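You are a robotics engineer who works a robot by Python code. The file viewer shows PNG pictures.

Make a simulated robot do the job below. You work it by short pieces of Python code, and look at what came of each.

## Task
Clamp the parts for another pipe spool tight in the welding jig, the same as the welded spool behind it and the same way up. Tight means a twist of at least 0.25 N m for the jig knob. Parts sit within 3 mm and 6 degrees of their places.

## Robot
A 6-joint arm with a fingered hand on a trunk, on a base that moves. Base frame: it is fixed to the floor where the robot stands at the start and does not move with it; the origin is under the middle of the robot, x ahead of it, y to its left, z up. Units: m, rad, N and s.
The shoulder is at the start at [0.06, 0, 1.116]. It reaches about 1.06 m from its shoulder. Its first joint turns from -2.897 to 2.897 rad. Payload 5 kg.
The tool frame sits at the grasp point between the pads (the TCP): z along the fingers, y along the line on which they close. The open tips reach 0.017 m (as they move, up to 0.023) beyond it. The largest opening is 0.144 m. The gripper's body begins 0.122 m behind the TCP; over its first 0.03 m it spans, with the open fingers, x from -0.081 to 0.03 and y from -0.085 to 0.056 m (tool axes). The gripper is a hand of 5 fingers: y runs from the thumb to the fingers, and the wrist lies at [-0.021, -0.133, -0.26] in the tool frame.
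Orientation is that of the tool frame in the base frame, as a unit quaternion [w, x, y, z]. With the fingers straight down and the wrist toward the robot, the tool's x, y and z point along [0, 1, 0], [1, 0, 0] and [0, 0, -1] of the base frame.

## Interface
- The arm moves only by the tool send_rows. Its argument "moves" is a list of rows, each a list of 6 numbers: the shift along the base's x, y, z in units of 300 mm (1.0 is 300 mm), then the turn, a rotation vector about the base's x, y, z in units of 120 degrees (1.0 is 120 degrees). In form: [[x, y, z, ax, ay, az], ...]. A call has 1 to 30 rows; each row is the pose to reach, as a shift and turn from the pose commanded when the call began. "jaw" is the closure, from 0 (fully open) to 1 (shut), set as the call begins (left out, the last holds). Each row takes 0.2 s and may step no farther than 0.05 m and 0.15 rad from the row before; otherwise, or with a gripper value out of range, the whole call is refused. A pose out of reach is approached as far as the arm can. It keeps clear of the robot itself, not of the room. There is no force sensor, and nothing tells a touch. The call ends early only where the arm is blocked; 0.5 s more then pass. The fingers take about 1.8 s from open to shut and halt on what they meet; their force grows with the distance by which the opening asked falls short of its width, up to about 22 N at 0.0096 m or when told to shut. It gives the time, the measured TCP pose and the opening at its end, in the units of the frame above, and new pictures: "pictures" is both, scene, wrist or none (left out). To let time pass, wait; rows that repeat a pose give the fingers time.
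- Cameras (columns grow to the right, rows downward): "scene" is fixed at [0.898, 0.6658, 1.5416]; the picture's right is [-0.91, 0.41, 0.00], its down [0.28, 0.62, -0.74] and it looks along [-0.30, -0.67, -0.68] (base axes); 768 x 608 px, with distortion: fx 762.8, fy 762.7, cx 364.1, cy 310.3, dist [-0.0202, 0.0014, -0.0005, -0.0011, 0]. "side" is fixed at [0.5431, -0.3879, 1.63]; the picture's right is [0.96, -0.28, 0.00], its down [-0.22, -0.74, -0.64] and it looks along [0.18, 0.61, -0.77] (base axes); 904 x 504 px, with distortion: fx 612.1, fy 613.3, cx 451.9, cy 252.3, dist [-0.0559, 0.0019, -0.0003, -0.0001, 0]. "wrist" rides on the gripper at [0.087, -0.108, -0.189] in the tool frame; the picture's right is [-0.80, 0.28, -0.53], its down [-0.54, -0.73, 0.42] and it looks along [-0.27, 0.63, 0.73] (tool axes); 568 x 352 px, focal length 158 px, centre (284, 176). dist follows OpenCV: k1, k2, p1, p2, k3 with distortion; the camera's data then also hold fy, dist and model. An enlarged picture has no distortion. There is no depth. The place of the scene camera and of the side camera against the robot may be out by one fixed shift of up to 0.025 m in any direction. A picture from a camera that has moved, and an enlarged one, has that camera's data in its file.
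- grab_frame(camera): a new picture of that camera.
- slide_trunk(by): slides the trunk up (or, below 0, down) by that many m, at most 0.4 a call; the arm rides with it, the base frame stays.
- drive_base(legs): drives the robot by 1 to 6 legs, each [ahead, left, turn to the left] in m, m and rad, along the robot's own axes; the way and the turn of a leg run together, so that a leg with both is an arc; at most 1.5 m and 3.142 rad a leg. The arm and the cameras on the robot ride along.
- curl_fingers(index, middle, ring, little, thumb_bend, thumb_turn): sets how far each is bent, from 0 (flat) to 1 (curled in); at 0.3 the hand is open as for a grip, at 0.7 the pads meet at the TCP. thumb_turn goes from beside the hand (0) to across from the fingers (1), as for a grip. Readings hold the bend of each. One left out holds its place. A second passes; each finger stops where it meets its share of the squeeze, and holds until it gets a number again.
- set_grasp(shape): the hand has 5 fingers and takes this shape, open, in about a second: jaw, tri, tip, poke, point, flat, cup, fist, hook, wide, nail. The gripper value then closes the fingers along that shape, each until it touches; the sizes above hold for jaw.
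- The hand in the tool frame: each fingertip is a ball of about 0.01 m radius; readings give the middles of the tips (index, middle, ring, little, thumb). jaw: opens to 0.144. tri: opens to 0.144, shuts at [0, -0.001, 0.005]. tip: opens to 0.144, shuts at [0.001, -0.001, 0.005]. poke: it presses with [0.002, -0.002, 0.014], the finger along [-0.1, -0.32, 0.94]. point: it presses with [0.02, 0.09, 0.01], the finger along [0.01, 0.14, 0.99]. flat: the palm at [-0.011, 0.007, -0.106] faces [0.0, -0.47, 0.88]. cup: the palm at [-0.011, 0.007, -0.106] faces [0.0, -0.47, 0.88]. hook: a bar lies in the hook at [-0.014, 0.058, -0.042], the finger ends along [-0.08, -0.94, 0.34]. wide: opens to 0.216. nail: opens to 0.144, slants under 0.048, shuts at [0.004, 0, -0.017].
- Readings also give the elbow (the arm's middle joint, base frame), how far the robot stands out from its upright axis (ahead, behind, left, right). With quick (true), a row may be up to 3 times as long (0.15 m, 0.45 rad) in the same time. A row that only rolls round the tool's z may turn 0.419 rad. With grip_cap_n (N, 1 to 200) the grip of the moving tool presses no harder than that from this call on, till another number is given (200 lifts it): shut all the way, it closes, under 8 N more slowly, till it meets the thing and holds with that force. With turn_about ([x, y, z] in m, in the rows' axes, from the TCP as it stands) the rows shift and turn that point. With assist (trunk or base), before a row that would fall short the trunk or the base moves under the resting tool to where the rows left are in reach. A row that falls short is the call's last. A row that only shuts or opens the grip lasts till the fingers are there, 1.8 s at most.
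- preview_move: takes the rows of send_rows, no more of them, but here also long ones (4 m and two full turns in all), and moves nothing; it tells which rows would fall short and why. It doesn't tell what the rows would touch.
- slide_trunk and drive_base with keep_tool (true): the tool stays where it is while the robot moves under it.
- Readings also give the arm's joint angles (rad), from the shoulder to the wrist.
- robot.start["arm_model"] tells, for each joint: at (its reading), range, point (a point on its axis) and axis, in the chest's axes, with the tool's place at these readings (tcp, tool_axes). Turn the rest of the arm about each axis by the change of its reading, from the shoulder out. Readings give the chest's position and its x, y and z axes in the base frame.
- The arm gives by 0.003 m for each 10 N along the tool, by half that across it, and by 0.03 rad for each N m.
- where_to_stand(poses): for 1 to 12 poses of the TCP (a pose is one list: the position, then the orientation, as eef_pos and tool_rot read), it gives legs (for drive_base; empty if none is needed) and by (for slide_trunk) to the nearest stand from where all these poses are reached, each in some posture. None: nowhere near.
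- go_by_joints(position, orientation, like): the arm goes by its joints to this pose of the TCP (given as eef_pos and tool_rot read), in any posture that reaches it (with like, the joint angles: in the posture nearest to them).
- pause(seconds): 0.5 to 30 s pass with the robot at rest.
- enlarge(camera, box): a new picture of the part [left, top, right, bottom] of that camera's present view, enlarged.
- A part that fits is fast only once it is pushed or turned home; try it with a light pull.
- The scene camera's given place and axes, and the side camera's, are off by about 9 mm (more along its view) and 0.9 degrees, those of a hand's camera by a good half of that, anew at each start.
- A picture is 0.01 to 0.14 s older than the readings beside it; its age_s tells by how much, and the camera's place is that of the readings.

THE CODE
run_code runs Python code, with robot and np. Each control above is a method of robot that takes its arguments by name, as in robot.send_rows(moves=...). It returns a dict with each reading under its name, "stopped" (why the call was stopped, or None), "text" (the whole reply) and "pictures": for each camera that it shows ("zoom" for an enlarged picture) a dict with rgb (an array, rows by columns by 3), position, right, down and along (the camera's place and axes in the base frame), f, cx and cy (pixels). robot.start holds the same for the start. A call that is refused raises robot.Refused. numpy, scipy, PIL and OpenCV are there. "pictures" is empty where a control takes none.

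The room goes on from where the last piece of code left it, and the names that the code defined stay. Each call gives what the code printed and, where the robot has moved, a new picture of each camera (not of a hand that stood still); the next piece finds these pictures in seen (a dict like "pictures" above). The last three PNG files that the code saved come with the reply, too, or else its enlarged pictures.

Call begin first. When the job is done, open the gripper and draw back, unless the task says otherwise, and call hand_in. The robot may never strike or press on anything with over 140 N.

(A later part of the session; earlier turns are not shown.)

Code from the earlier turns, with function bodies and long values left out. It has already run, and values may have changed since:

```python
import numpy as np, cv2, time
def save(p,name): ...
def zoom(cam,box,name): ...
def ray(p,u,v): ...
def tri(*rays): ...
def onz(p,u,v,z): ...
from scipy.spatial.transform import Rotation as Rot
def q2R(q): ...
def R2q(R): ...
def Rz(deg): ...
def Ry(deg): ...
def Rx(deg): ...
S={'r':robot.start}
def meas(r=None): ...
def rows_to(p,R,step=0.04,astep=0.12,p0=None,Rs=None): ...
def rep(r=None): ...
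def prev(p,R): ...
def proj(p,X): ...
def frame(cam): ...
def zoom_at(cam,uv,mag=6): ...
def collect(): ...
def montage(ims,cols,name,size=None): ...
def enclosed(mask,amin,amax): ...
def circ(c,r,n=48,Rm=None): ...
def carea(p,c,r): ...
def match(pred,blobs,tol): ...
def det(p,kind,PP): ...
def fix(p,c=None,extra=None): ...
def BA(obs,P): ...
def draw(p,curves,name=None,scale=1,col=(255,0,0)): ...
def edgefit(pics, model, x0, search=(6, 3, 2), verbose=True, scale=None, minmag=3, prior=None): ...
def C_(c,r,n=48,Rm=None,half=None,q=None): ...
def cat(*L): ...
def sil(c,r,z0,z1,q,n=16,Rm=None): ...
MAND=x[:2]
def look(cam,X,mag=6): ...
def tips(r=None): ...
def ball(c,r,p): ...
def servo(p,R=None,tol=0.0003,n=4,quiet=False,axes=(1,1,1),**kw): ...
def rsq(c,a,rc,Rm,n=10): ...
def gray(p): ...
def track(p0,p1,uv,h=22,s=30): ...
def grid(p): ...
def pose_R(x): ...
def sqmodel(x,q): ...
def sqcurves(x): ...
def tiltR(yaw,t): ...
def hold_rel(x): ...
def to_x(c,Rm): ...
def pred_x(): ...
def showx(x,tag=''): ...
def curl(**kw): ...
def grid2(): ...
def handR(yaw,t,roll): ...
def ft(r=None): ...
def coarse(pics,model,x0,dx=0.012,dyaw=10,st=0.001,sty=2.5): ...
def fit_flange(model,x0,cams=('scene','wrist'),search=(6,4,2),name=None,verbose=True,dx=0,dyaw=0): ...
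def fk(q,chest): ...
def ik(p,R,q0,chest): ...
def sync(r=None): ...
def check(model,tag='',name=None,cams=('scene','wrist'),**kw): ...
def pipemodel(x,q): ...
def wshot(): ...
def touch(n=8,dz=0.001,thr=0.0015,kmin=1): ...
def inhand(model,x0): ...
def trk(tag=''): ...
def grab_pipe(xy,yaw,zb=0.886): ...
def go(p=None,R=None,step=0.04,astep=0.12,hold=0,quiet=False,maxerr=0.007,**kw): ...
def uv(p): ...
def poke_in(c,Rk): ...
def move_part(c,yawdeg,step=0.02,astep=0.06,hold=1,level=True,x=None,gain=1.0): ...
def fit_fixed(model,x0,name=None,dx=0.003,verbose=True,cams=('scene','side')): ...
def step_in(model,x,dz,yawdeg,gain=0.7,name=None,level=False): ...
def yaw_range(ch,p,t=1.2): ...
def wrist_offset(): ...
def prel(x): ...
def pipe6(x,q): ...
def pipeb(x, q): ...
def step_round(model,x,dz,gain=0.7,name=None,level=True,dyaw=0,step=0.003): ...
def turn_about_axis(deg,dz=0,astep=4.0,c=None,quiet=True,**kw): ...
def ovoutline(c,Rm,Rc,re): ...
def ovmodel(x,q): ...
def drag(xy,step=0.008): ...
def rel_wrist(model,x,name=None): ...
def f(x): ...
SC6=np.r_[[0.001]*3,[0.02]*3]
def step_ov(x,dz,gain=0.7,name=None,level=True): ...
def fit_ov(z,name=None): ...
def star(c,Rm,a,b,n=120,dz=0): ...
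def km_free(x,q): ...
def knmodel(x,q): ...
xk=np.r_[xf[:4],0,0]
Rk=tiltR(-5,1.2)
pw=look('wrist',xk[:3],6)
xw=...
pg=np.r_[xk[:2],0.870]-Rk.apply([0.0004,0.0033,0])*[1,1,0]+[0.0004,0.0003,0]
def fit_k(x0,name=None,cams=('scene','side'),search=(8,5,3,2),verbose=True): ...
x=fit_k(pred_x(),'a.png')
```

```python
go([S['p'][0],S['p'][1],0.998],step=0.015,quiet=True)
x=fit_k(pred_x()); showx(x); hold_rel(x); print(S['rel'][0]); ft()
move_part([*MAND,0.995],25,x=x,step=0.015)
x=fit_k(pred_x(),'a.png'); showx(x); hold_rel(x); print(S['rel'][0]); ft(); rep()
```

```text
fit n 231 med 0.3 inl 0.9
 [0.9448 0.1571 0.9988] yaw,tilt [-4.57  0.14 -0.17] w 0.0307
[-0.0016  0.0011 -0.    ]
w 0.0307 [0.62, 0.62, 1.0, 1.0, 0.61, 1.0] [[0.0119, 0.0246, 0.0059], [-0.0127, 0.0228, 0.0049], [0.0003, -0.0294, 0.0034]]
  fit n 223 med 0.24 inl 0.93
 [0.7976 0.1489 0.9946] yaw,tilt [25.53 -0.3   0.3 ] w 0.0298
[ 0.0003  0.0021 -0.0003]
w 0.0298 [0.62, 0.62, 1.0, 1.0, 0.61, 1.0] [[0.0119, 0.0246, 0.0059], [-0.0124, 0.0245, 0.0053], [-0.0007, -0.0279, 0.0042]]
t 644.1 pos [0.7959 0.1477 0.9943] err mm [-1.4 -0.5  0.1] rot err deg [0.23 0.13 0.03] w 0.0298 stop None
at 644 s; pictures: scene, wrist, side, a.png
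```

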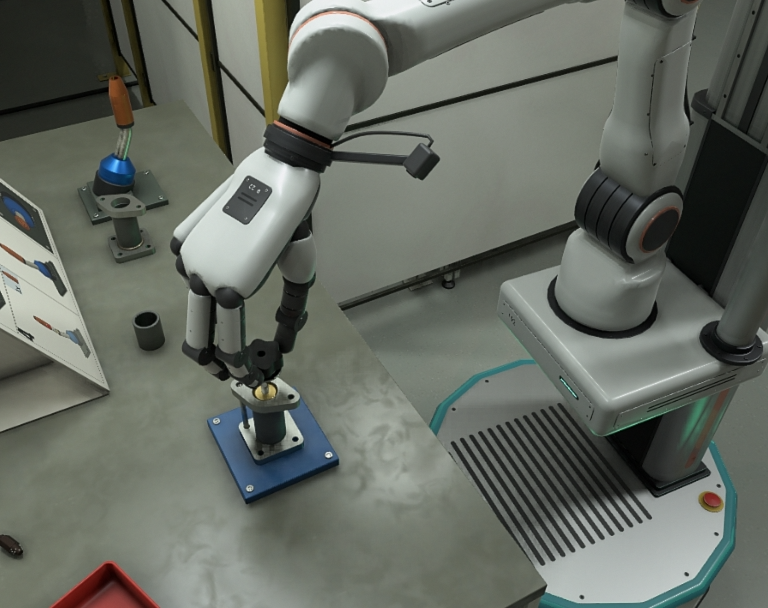

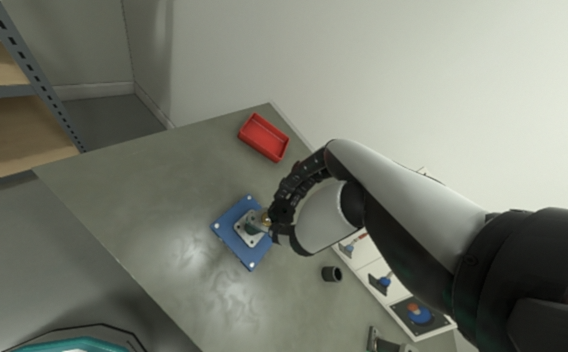

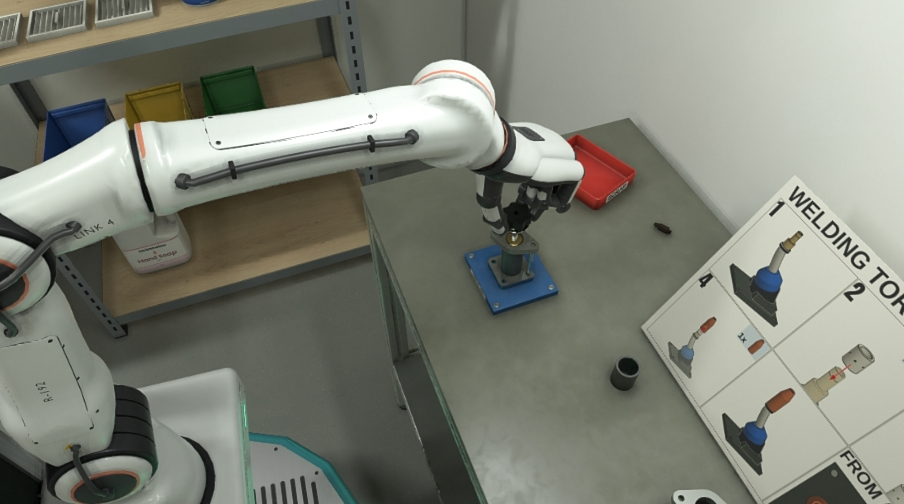

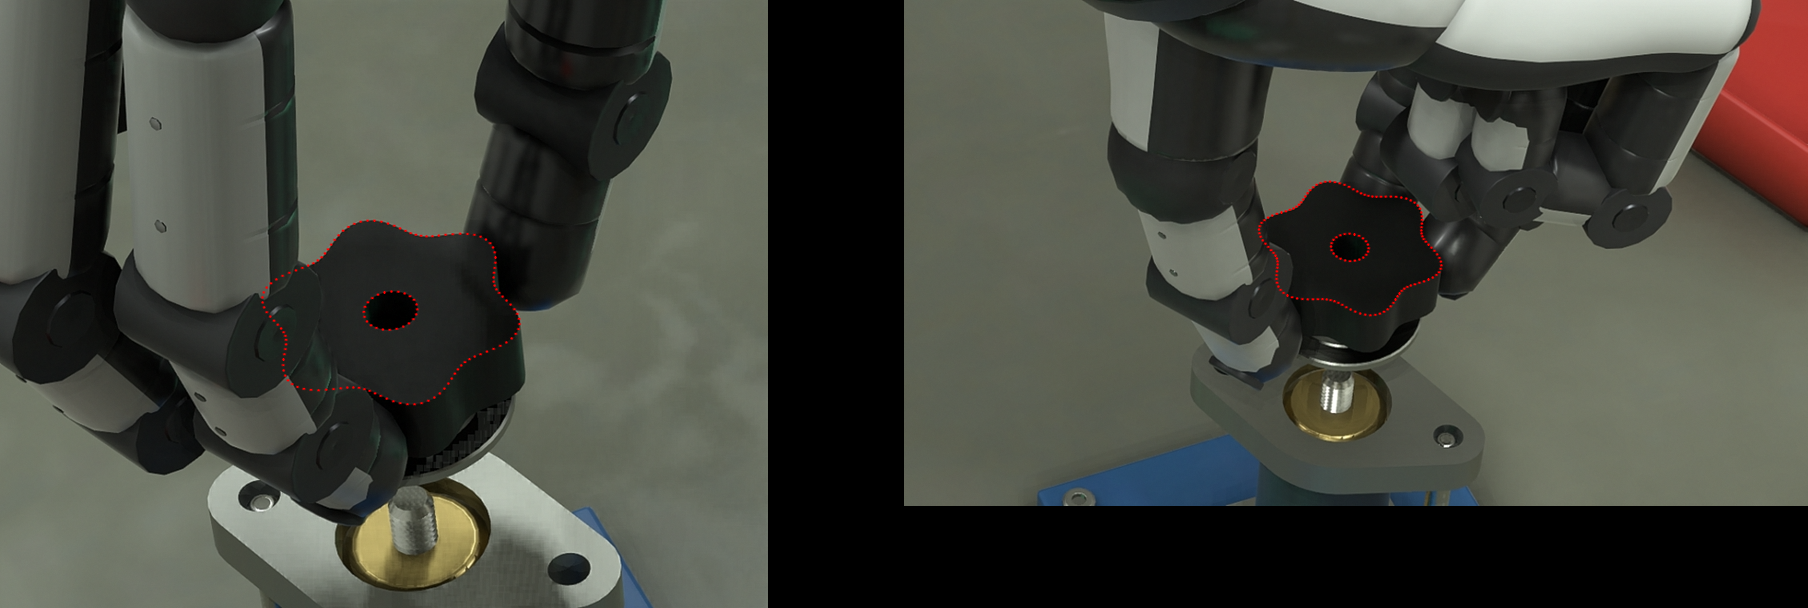

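```python
def step_k(x,dz,gain=0.7,name=None,level=True,dyaw=0):
    e=np.r_[(MAND-x[:2])*gain,-dz]; dR=Rz(dyaw)
    if level: dR=dR*Rot.from_rotvec([-x[4]*gain,-x[5]*gain,0])
    pm,_=meas(); go(S['p']+e+dR.apply(pm-x[:3])-(pm-x[:3]),dR*S['R'],step=0.004,hold=1,quiet=True)
    x0=np.r_[x[:3]+e,x[3]+np.deg2rad(dyaw),x[4:]*(1-gain*level)]
    x=fit_k(x0,name); hold_rel(x); repk(x); return x
def repk(x):
    pm,Rm=meas()
    print('z %.4f'%x[2],'xy err',np.round((x[:2]-MAND)*1000,2),'yaw %.1f'%(np.rad2deg(x[3])),'tilt',np.round(np.rad2deg(x[4:]),1),'| cmd z %.4f'%S['p'][2],'arm err',np.round((pm-S['p'])*1000,1),'rot err',np.round(np.rad2deg((Rm*S['R'].inv()).as_rotvec()),1),'w',S['r']['width'])
x=step_k(x,0.015)
x=step_k(x,0.005)
x=step_k(x,0.002)
x=step_k(x,0.0015,name='a.png')
```

```text
fit n 213 med 0.28 inl 0.91
z 0.9797 xy err [-0.35  0.63] yaw 25.8 tilt [ 0.5 -0. ] | cmd z 0.9792 arm err [-0.7  1.   0.7] rot err [ 0.2  0.2 -0.2] w 0.0312
  fit n 218 med 0.29 inl 0.92
z 0.9754 xy err [-0.35  0.61] yaw 24.9 tilt [-0.2  0.3] | cmd z 0.9742 arm err [-1.7  1.   0.3] rot err [ 0.1  0.2 -0.2] w 0.0317
  fit n 222 med 0.26 inl 0.92
z 0.9731 xy err [0.22 0.14] yaw 24.8 tilt [-0.1  0.3] | cmd z 0.9722 arm err [-1.2  1.1 -0.3] rot err [-0.1  0.5 -0.1] w 0.0318
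  fit n 220 med 0.26 inl 0.89
z 0.9724 xy err [0.15 0.35] yaw 24.8 tilt [ 0.  -0.3] | cmd z 0.9707 arm err [-0.8  1.8  1.1] rot err [ 0.2  0.1 -0.1] w 0.0318
at 647 s; pictures: scene, wrist, side, a.png
```

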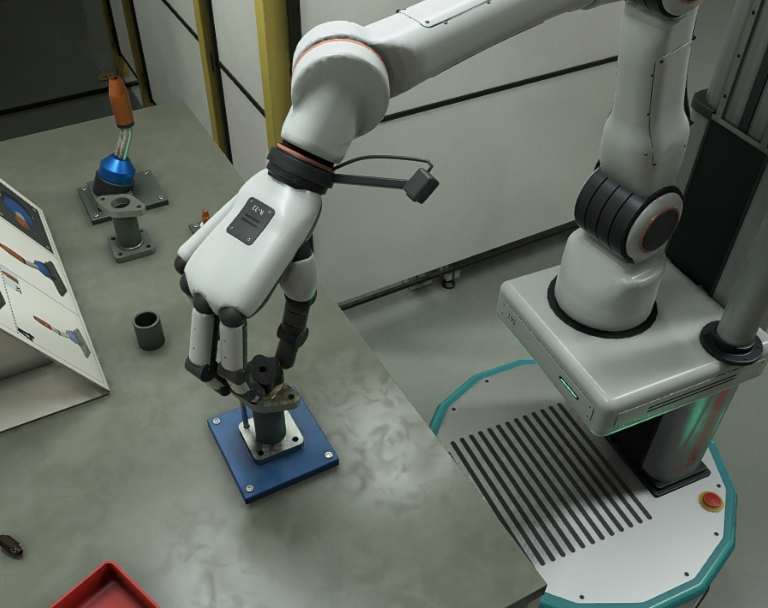

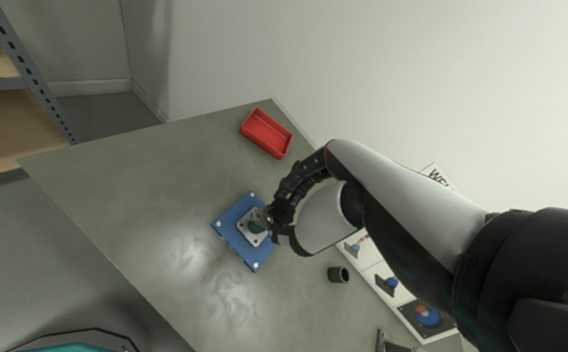

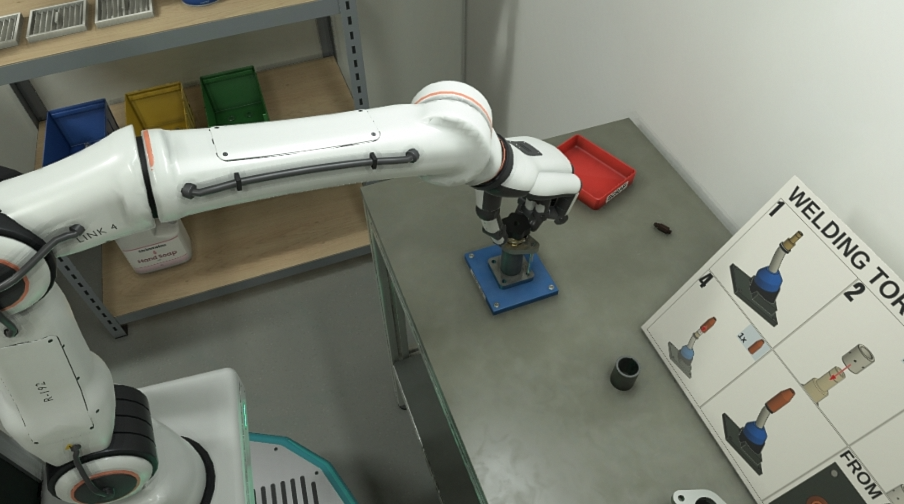

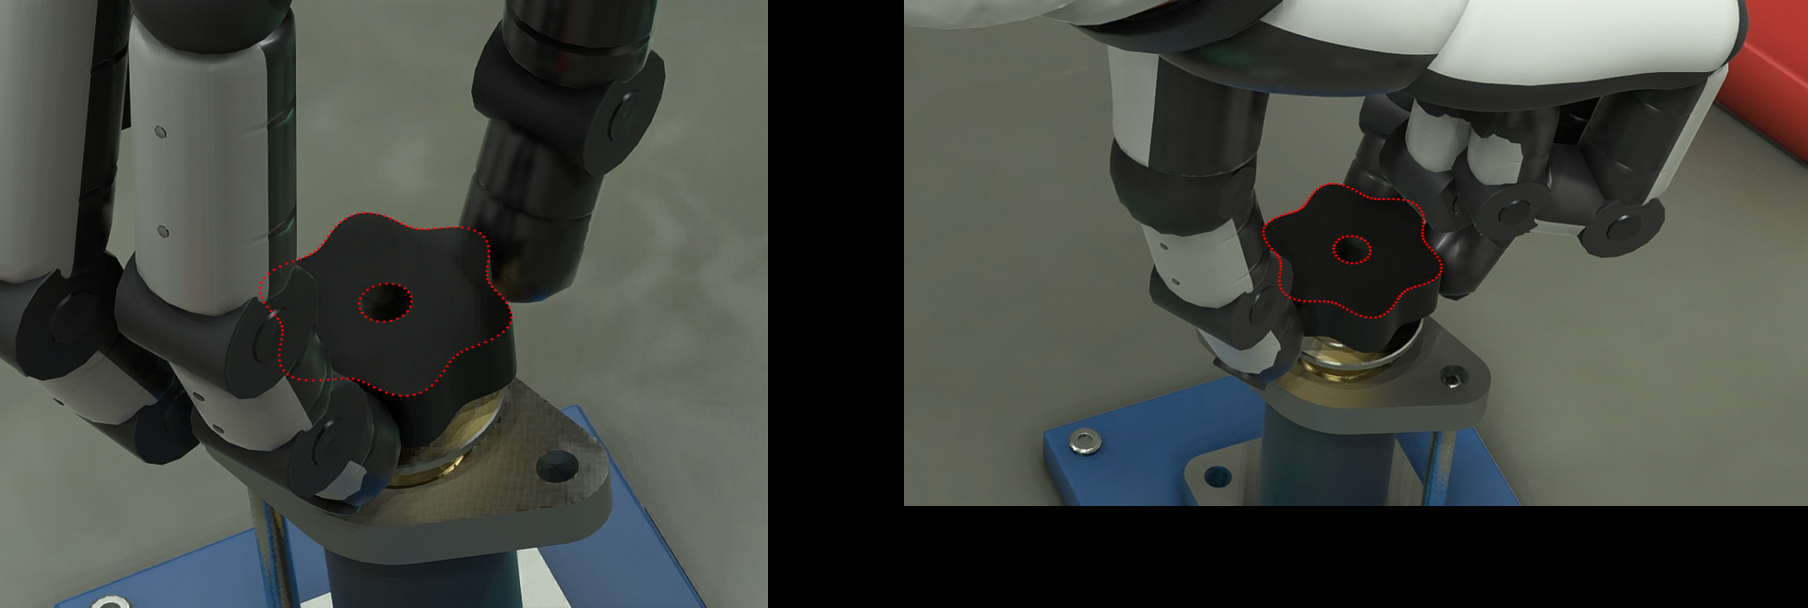

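```python
for i in range(4):
    x=step_k(x,0.0012,gain=0.5,name='a.png' if i==3 else None)
    if x[2]-S['p'][2]>0.0035: break
ft()
```

```text
fit n 215 med 0.26 inl 0.93
z 0.9707 xy err [ 0.18 -0.32] yaw 24.7 tilt [ 0.  -0.3] | cmd z 0.9695 arm err [-1.1  2.2  0.2] rot err [ 0.2 -0.  -0.1] w 0.0318
  fit n 215 med 0.25 inl 0.9
z 0.9696 xy err [-0.29 -0.23] yaw 24.4 tilt [ 0.1 -0.2] | cmd z 0.9683 arm err [-1.3  0.7  1.1] rot err [ 0.2 -0.2 -0.1] w 0.0321
  fit n 222 med 0.26 inl 0.87
z 0.9684 xy err [ 0.16 -0.11] yaw 24.0 tilt [0.3 0.1] | cmd z 0.9671 arm err [-1.6  1.5 -0.1] rot err [ 0.3  0.2 -0.1] w 0.0321
  fit n 211 med 0.28 inl 0.9
z 0.9675 xy err [0.15 0.4 ] yaw 24.2 tilt [-0.  -0.1] | cmd z 0.9659 arm err [-0.6  1.1  0.7] rot err [ 0.2 -0.1 -0.2] w 0.0319
w 0.0319 [0.62, 0.62, 1.0, 1.0, 0.6, 1.0] [[0.0116, 0.0244, 0.0063], [-0.0113, 0.0245, 0.0048], [-0.0004, -0.0275, 0.0041]]
at 650 s; pictures: scene, wrist, side, a.png
```

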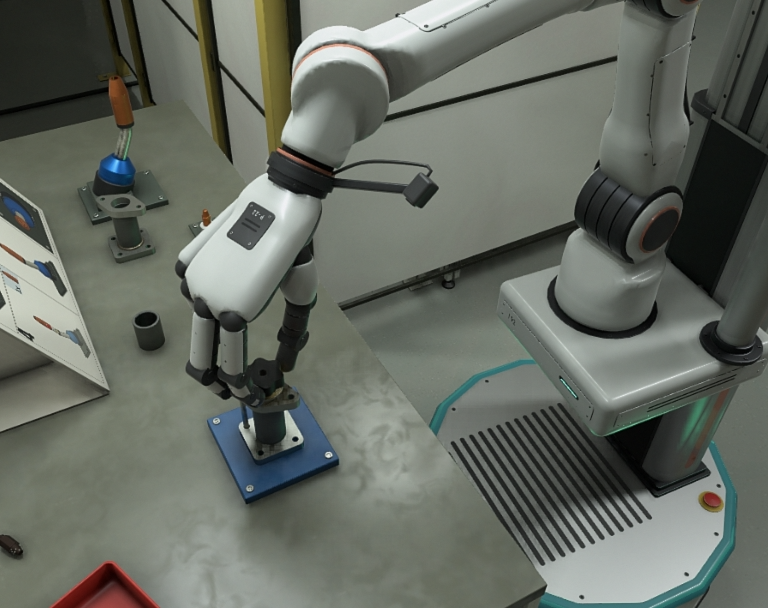

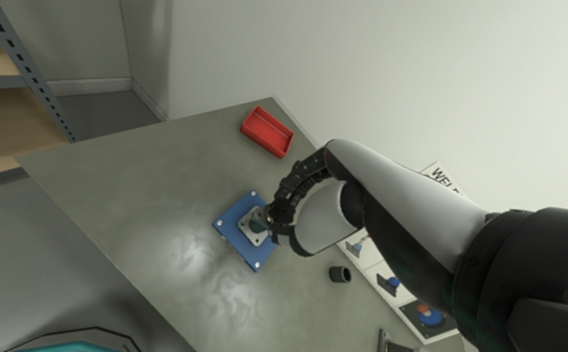

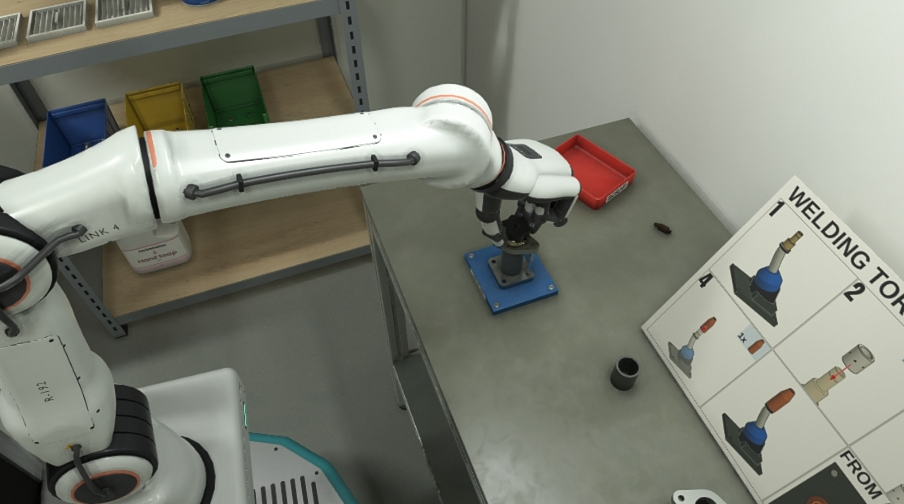

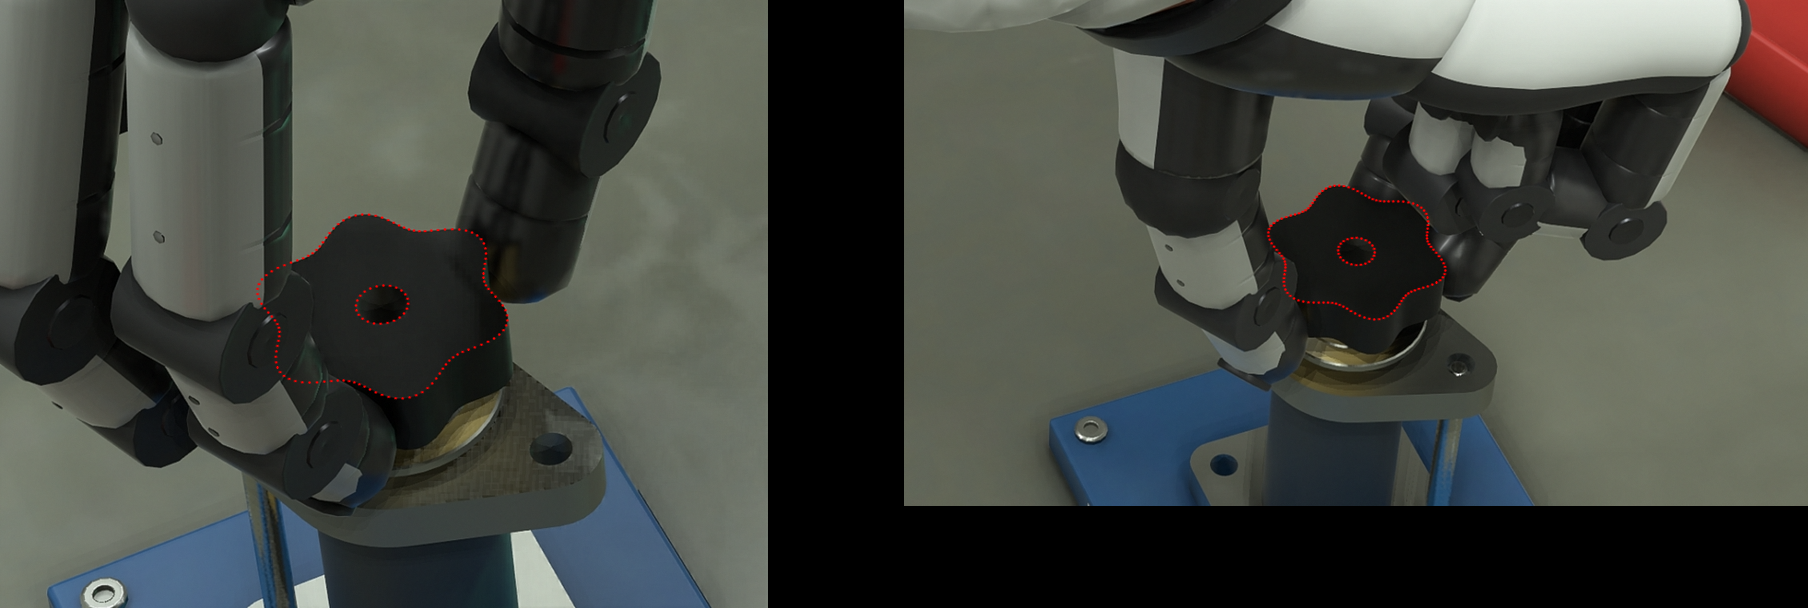

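```python
for i in range(3):
    x=step_k(x,0.001,gain=0.4,name='a.png')
    if x[2]-S['p'][2]>0.0028: break
ft()
```

```text
fit n 210 med 0.27 inl 0.9
z 0.9675 xy err [0.17 0.4 ] yaw 24.3 tilt [ 0.1 -0.1] | cmd z 0.9649 arm err [-0.6  0.9  1.8] rot err [ 0.2 -0.1 -0.2] w 0.0302
  fit n 211 med 0.27 inl 0.89
z 0.9675 xy err [0.18 0.42] yaw 24.3 tilt [0.  0.1] | cmd z 0.9639 arm err [-0.5  1.4  2.7] rot err [ 0.4 -0.1 -0.2] w 0.0297
w 0.0297 [0.62, 0.62, 1.0, 1.0, 0.61, 1.0] [[0.0117, 0.0239, 0.0052], [-0.0122, 0.0254, 0.0052], [-0.0004, -0.0275, 0.0041]]
at 651 s; pictures: scene, wrist, side, a.png
```

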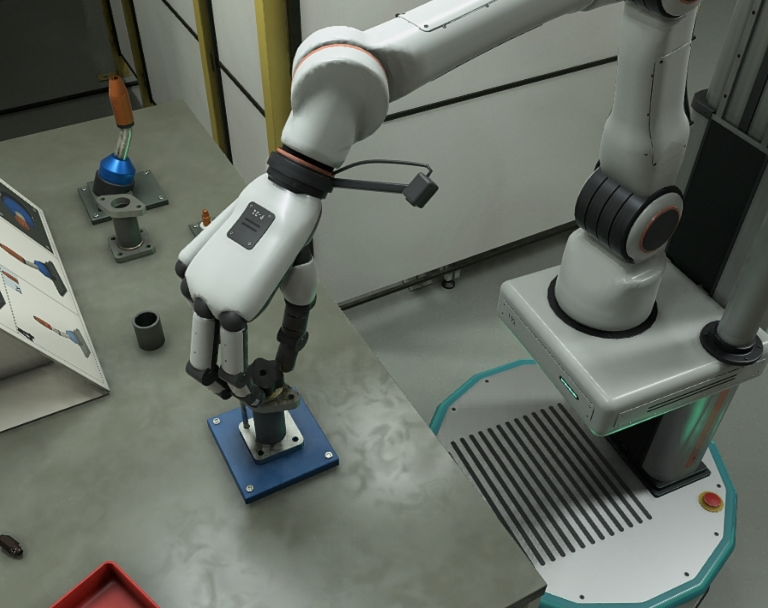

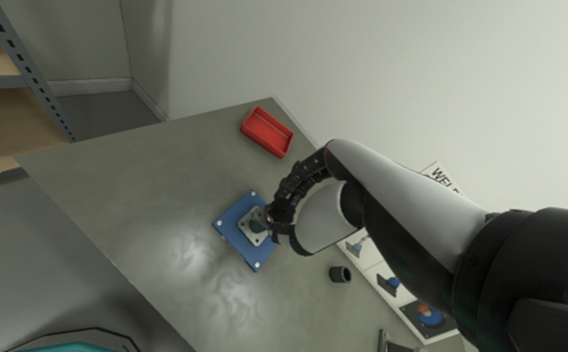

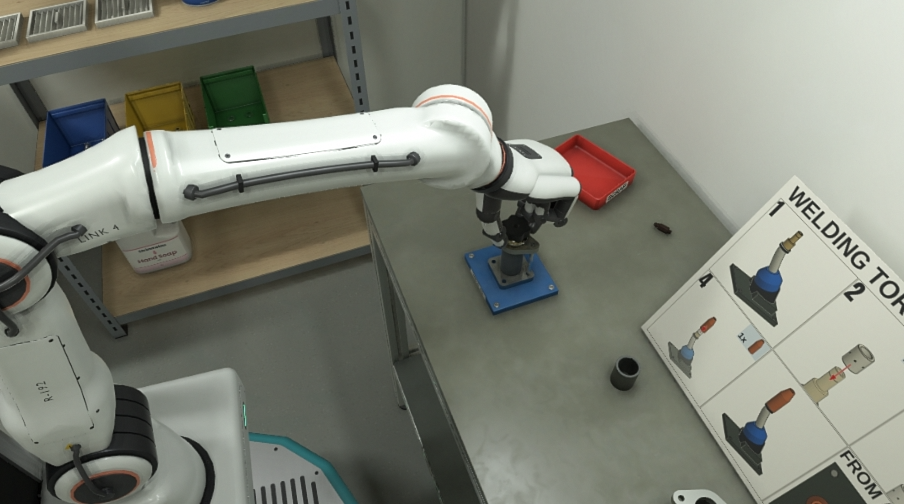

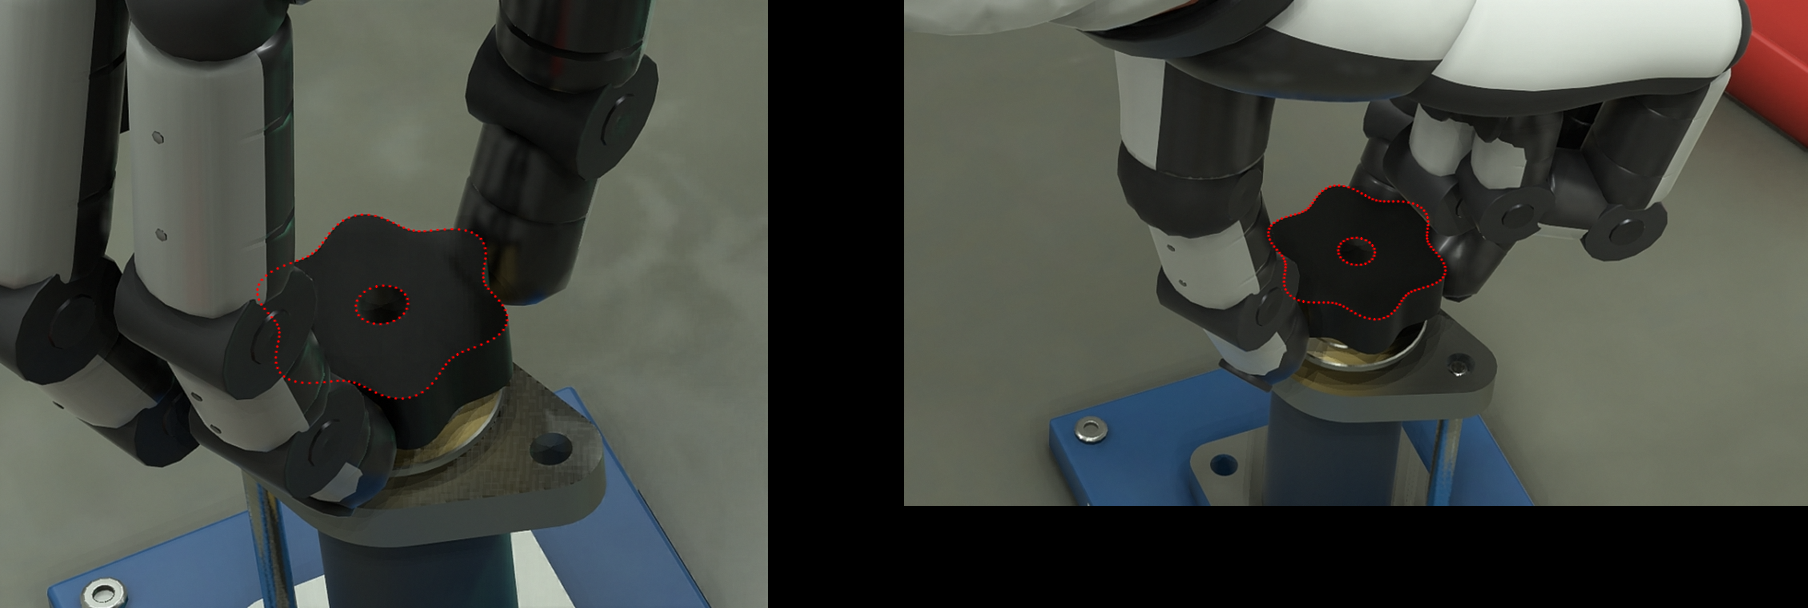

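```python
KREL=np.array([0,0.0017,0])
def hyaw(R=None):
    R=S['R'] if R is None else R; v=R.apply([0,1,0]); return np.rad2deg(np.arctan2(v[1],v[0]))
def spin(deg,dz=0,astep=5.0,hold=1,**kw):
    r0=-S['R'].apply(KREL)*[1,1,0]; n=int(np.ceil(abs(deg)/astep)); assert n+hold<=30
    rows=[list(map(float,np.r_[(Rz(deg*i/n).apply(r0)-r0+[0,0,dz*i/n])/0.3,0,0,deg*i/n/120])) for i in range(1,n+1)]
    r=robot.send_rows(moves=rows+[rows[-1]]*hold,**kw); S['r']=r; S['p']=S['p']+np.array(rows[-1][:3])*0.3; S['R']=Rz(deg)*S['R']
    if r['stopped']: print('STOP',r['text'])
    return r
print(hyaw(), np.rad2deg((S['R']*tiltR(hyaw(),1.2).inv()).as_rotvec()))
spin(-45,dz=0.0005,astep=4)
x=fit_k(np.r_[MAND,0.9673,x[3]-np.deg2rad(45),0,0],'a.png'); repk(x); ft()
```

```text
24.57601809279453 [-0.4308 -0.1906 -0.0098]
  fit n 177 med 0.25 inl 0.89
z 0.9675 xy err [0.16 0.5 ] yaw -19.8 tilt [ 0.1 -0.2] | cmd z 0.9644 arm err [-0.7  1.2  1.5] rot err [ 0.2 -0.1  0.2] w 0.0301
w 0.0301 [0.62, 0.62, 1.0, 1.0, 0.61, 1.0] [[0.0117, 0.0239, 0.0052], [-0.0122, 0.0254, 0.0052], [-0.0004, -0.0275, 0.0041]]
at 654 s; pictures: scene, wrist, side, a.png
```

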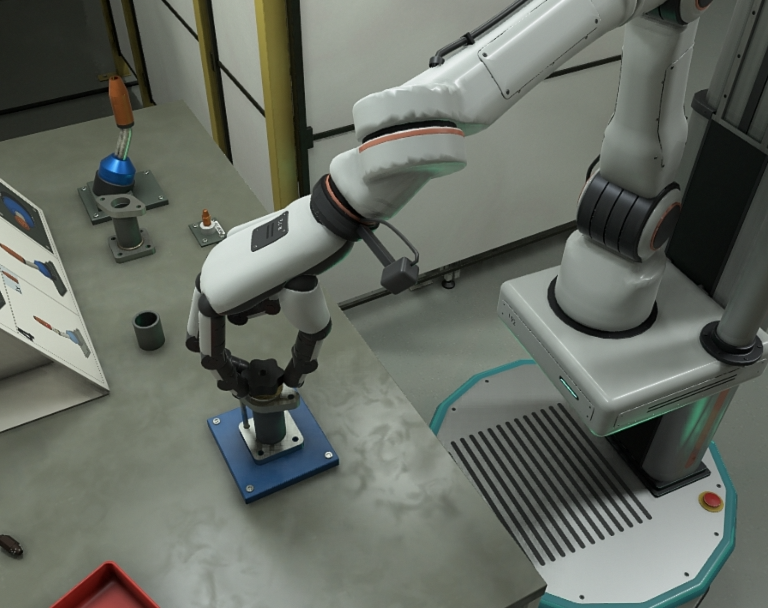

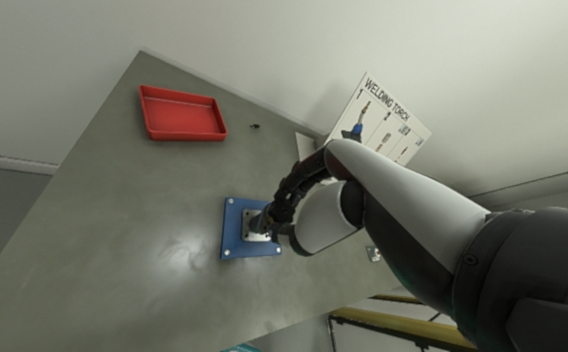

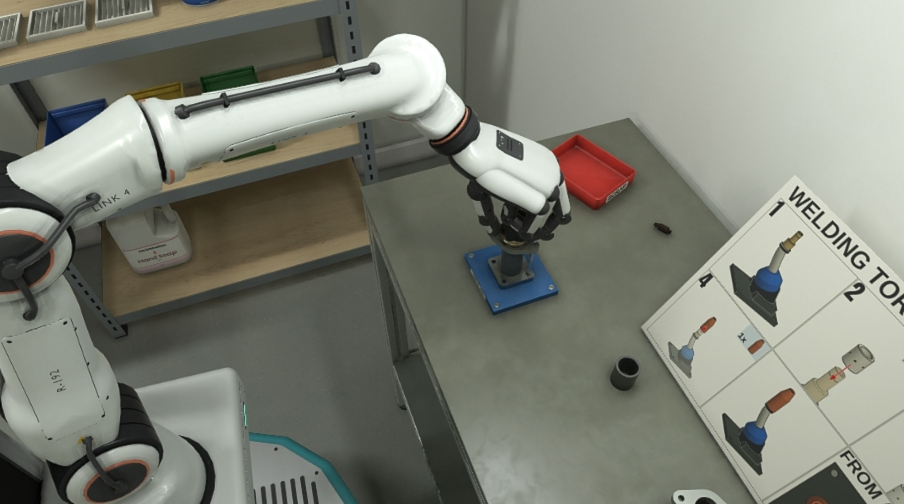

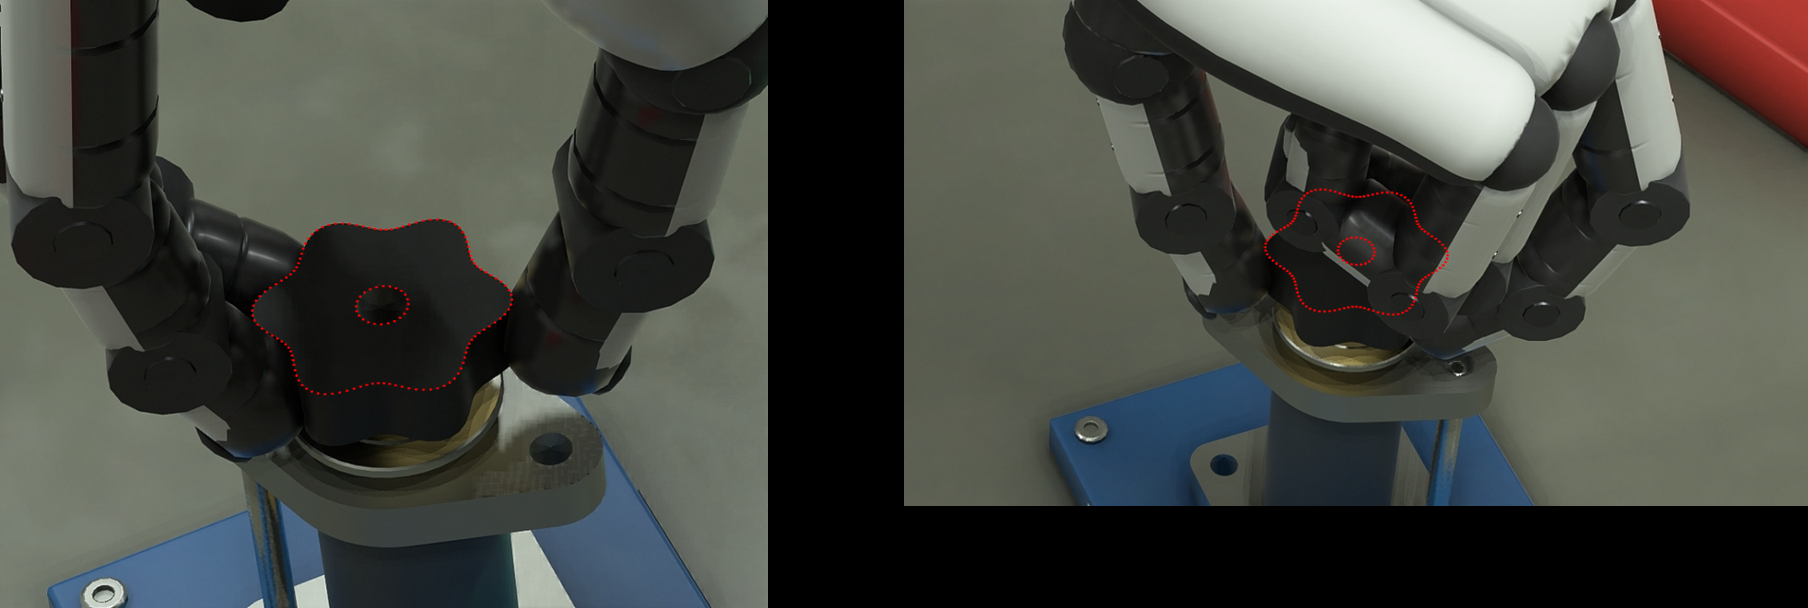

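```python
KAX=np.array([0.79857,0.14912])
def k2model(y,q): return knmodel(np.r_[KAX,y[0],y[1],0,0],q)
def meas_k(z,yawdeg,name=None,cams=('scene','side'),wide=8):
    pics=[look(c,np.r_[KAX,0.965],6) for c in cams]
    Q=[fix(p) for p in pics]; GR=[]
    for p in pics:
        g=cv2.GaussianBlur(np.asarray(p['rgb']).astype(np.float32).mean(2),(0,0),1.5); GR.append((cv2.Sobel(g,cv2.CV_32F,1,0)/8,cv2.Sobel(g,cv2.CV_32F,0,1)/8))
    best=(-1e9,None)
    for dy in np.arange(-wide,wide+.1,1.5):
        for dz in np.arange(-0.0015,0.0011,0.0003):
            y=[z+dz,np.deg2rad(yawdeg+dy)]; sc=0
            for q,(gx,gy) in zip(Q,GR):
                Pn,T,vis=k2model(y,q); u=proj(q,Pn); t=proj(q,Pn+T*1e-4)-u; t/=np.linalg.norm(t,axis=1)[:,None]; u=u.astype(np.float32)[None]
                a=cv2.remap(gx,u[...,0],u[...,1],cv2.INTER_LINEAR)[0]; b=cv2.remap(gy,u[...,0],u[...,1],cv2.INTER_LINEAR)[0]
                sc+=np.minimum(abs(a*t[:,1]-b*t[:,0]),2).sum()-0.7*np.minimum(abs(a*t[:,0]+b*t[:,1]),2).sum()
            if sc>best[0]: best=(sc,y)
    y=edgefit(pics,k2model,best[1],search=(3,2),scale=[0.001,0.02],minmag=2)
    if name: montage([draw(p,[k2model(y,fix(p))[0]]) for p in pics],2,name)
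    pm,Rm=meas()
    print('knob z %.5f yaw %.1f | hand cmd %.1f meas %.1f cmd z %.4f'%(y[0],np.rad2deg(y[1]),hyaw(),hyaw(Rm),S['p'][2]),'arm err',np.round((pm-S['p'])*1000,1),'w',S['r']['width'])
    return y[0],np.rad2deg(y[1])
kz,ky=meas_k(0.9675,-19.8)
spin(-30,astep=4); kz,ky=meas_k(kz,ky-30)
spin(-30,astep=4); kz,ky=meas_k(kz,ky-30,'a.png'); ft(); print(S['r']["joints allow a turn about the tool's z of"] if "joints allow a turn about the tool's z of" in S['r'] else '')
```

```text
fit n 168 med 0.25 inl 0.9
knob z 0.96741 yaw -19.8 | hand cmd -20.4 meas -20.2 cmd z 0.9644 arm err [-0.7  1.2  1.5] w 0.0301
  fit n 185 med 0.29 inl 0.91
knob z 0.96730 yaw -49.7 | hand cmd -50.4 meas -50.4 cmd z 0.9644 arm err [-0.   1.1  1.6] w 0.0301
  fit n 164 med 0.49 inl 0.77
knob z 0.96717 yaw -79.0 | hand cmd -80.4 meas -80.2 cmd z 0.9644 arm err [-0.7  2.3  2.5] w 0.0301
w 0.0301 [0.62, 0.63, 1.0, 1.0, 0.61, 1.0] [[0.0117, 0.0239, 0.0052], [-0.0122, 0.0254, 0.0052], [-0.0002, -0.0282, 0.0045]]
[0.349, -3.491]
at 658 s; pictures: scene, wrist, side, a.png
```

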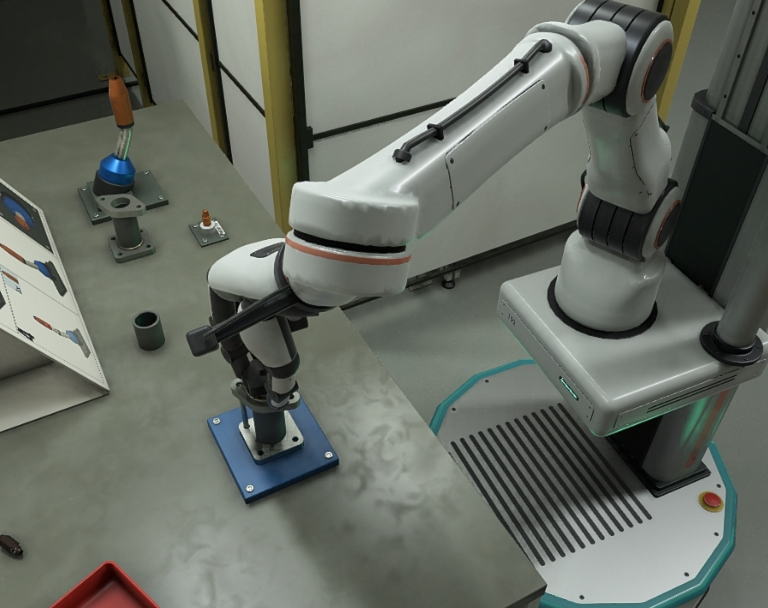

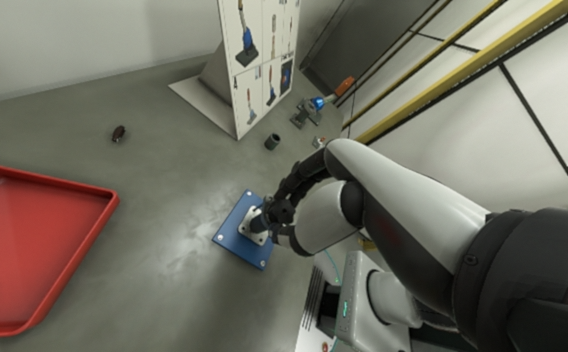

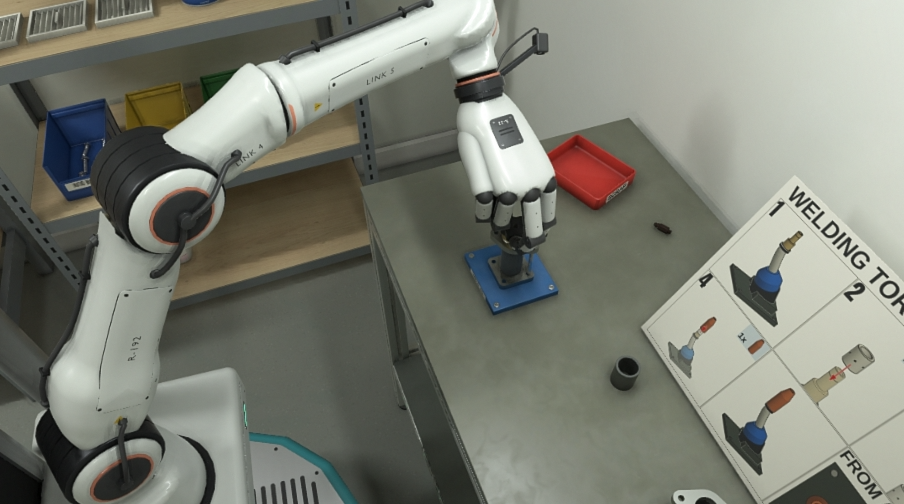

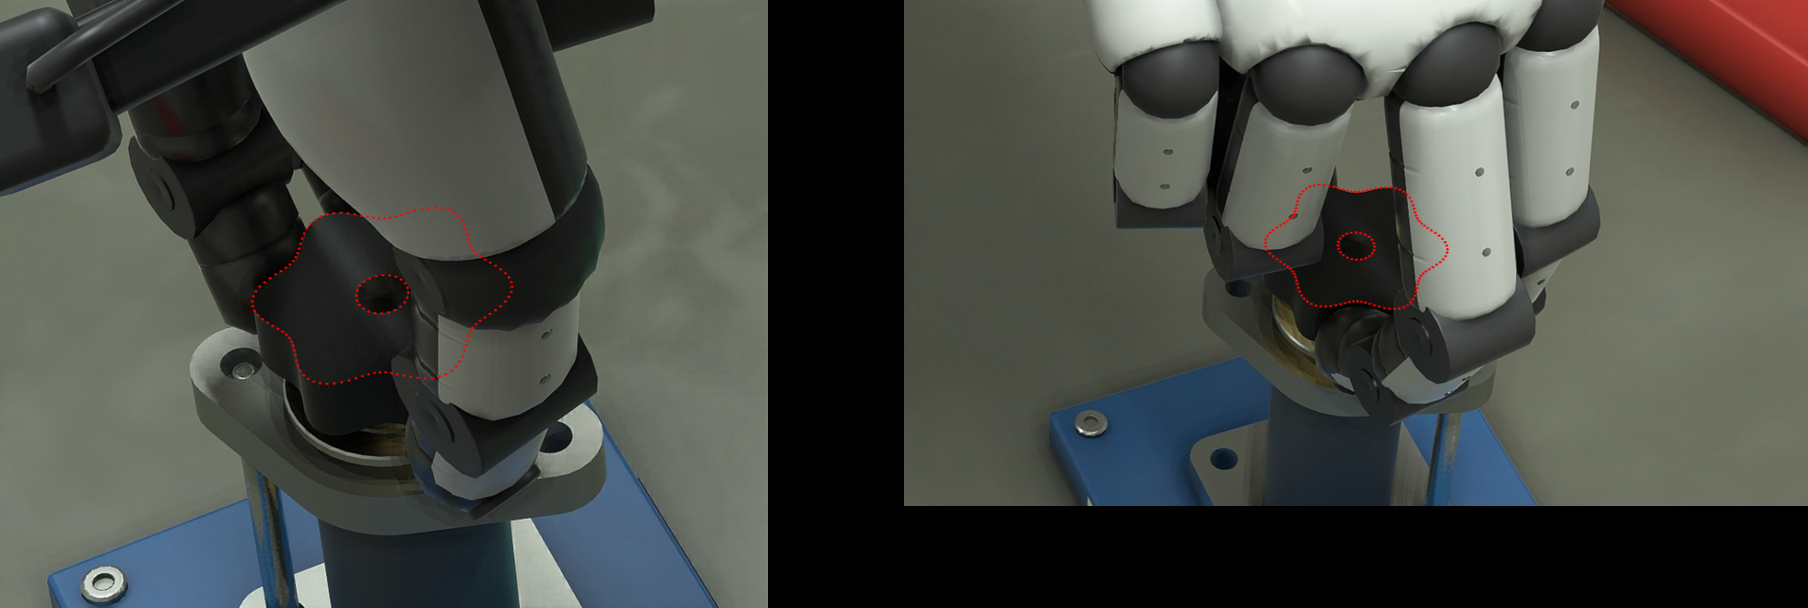

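```python
go(S['p']+[0,0,0.0013],hold=1,quiet=True)
go(S['p'],hold=4,jaw=0.6,quiet=True); ft()
go(S['p']+[0,0,0.0018],hold=0,quiet=True)
spin(90,astep=7.5); kz,ky=meas_k(kz,ky,'a.png')
print(S['p'])
spin(90,astep=7.5); rep(); print(S['r']['text'])
```

```text
w 0.0585 [0.53, 0.54, 0.95, 0.96, 0.54, 1.0] [[0.012, 0.0396, 0.0057], [-0.0114, 0.039, 0.0059], [0.0001, -0.0405, 0.0046]]
  fit n 240 med 0.27 inl 0.88
knob z 0.96717 yaw -79.1 | hand cmd 9.6 meas 9.8 cmd z 0.9675 arm err [-0.4  0.7  1.2] w 0.0585
[0.7978 0.1474 0.9675]
t 667.1 pos [0.7984 0.1469 0.9673] err mm [-1.4  0.9 -0.2] rot err deg [0.49 0.06 0.19] w 0.0582 stop None
time_s: 667.1
eef_pos: [0.7984, 0.1469, 0.9673]
tool_rot: [0.003, -0.085, 0.996, 0.015]
width: 0.0582
shape: tri
bend: [0.53, 0.54, 0.95, 0.96, 0.54, 1.0]
fingertips: [[0.012, 0.0396, 0.0057], [-0.0114, 0.039, 0.0059], [-0.0349, -0.0099, -0.0781], [-0.052, -0.0109, -0.0875], [0.0001, -0.0405, 0.0046]]
joint angles: [-0.017, 0.539, 0.0, 1.058, 0.003, 2.005, -2.377]
elbow: [0.426, 0.002, 1.1967]
joints allow a turn about the tool's z of: [3.491, -0.349]
trunk travel left (down, up): [-0.324, 0.266]
robot x, y, heading: [0.1587, 0.0031, -0.0]
stands out: [0.755, 0.319, 0.319, 0.319]
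chest position: [0.1541, 0.0009, 0.9152]
chest axes: [[1.0, 0.0, -0.0014], [0.0, 1.0, -0.0006], [0.0014, 0.0006, 1.0]]
at 667 s; pictures: scene, wrist, side, a.png
```

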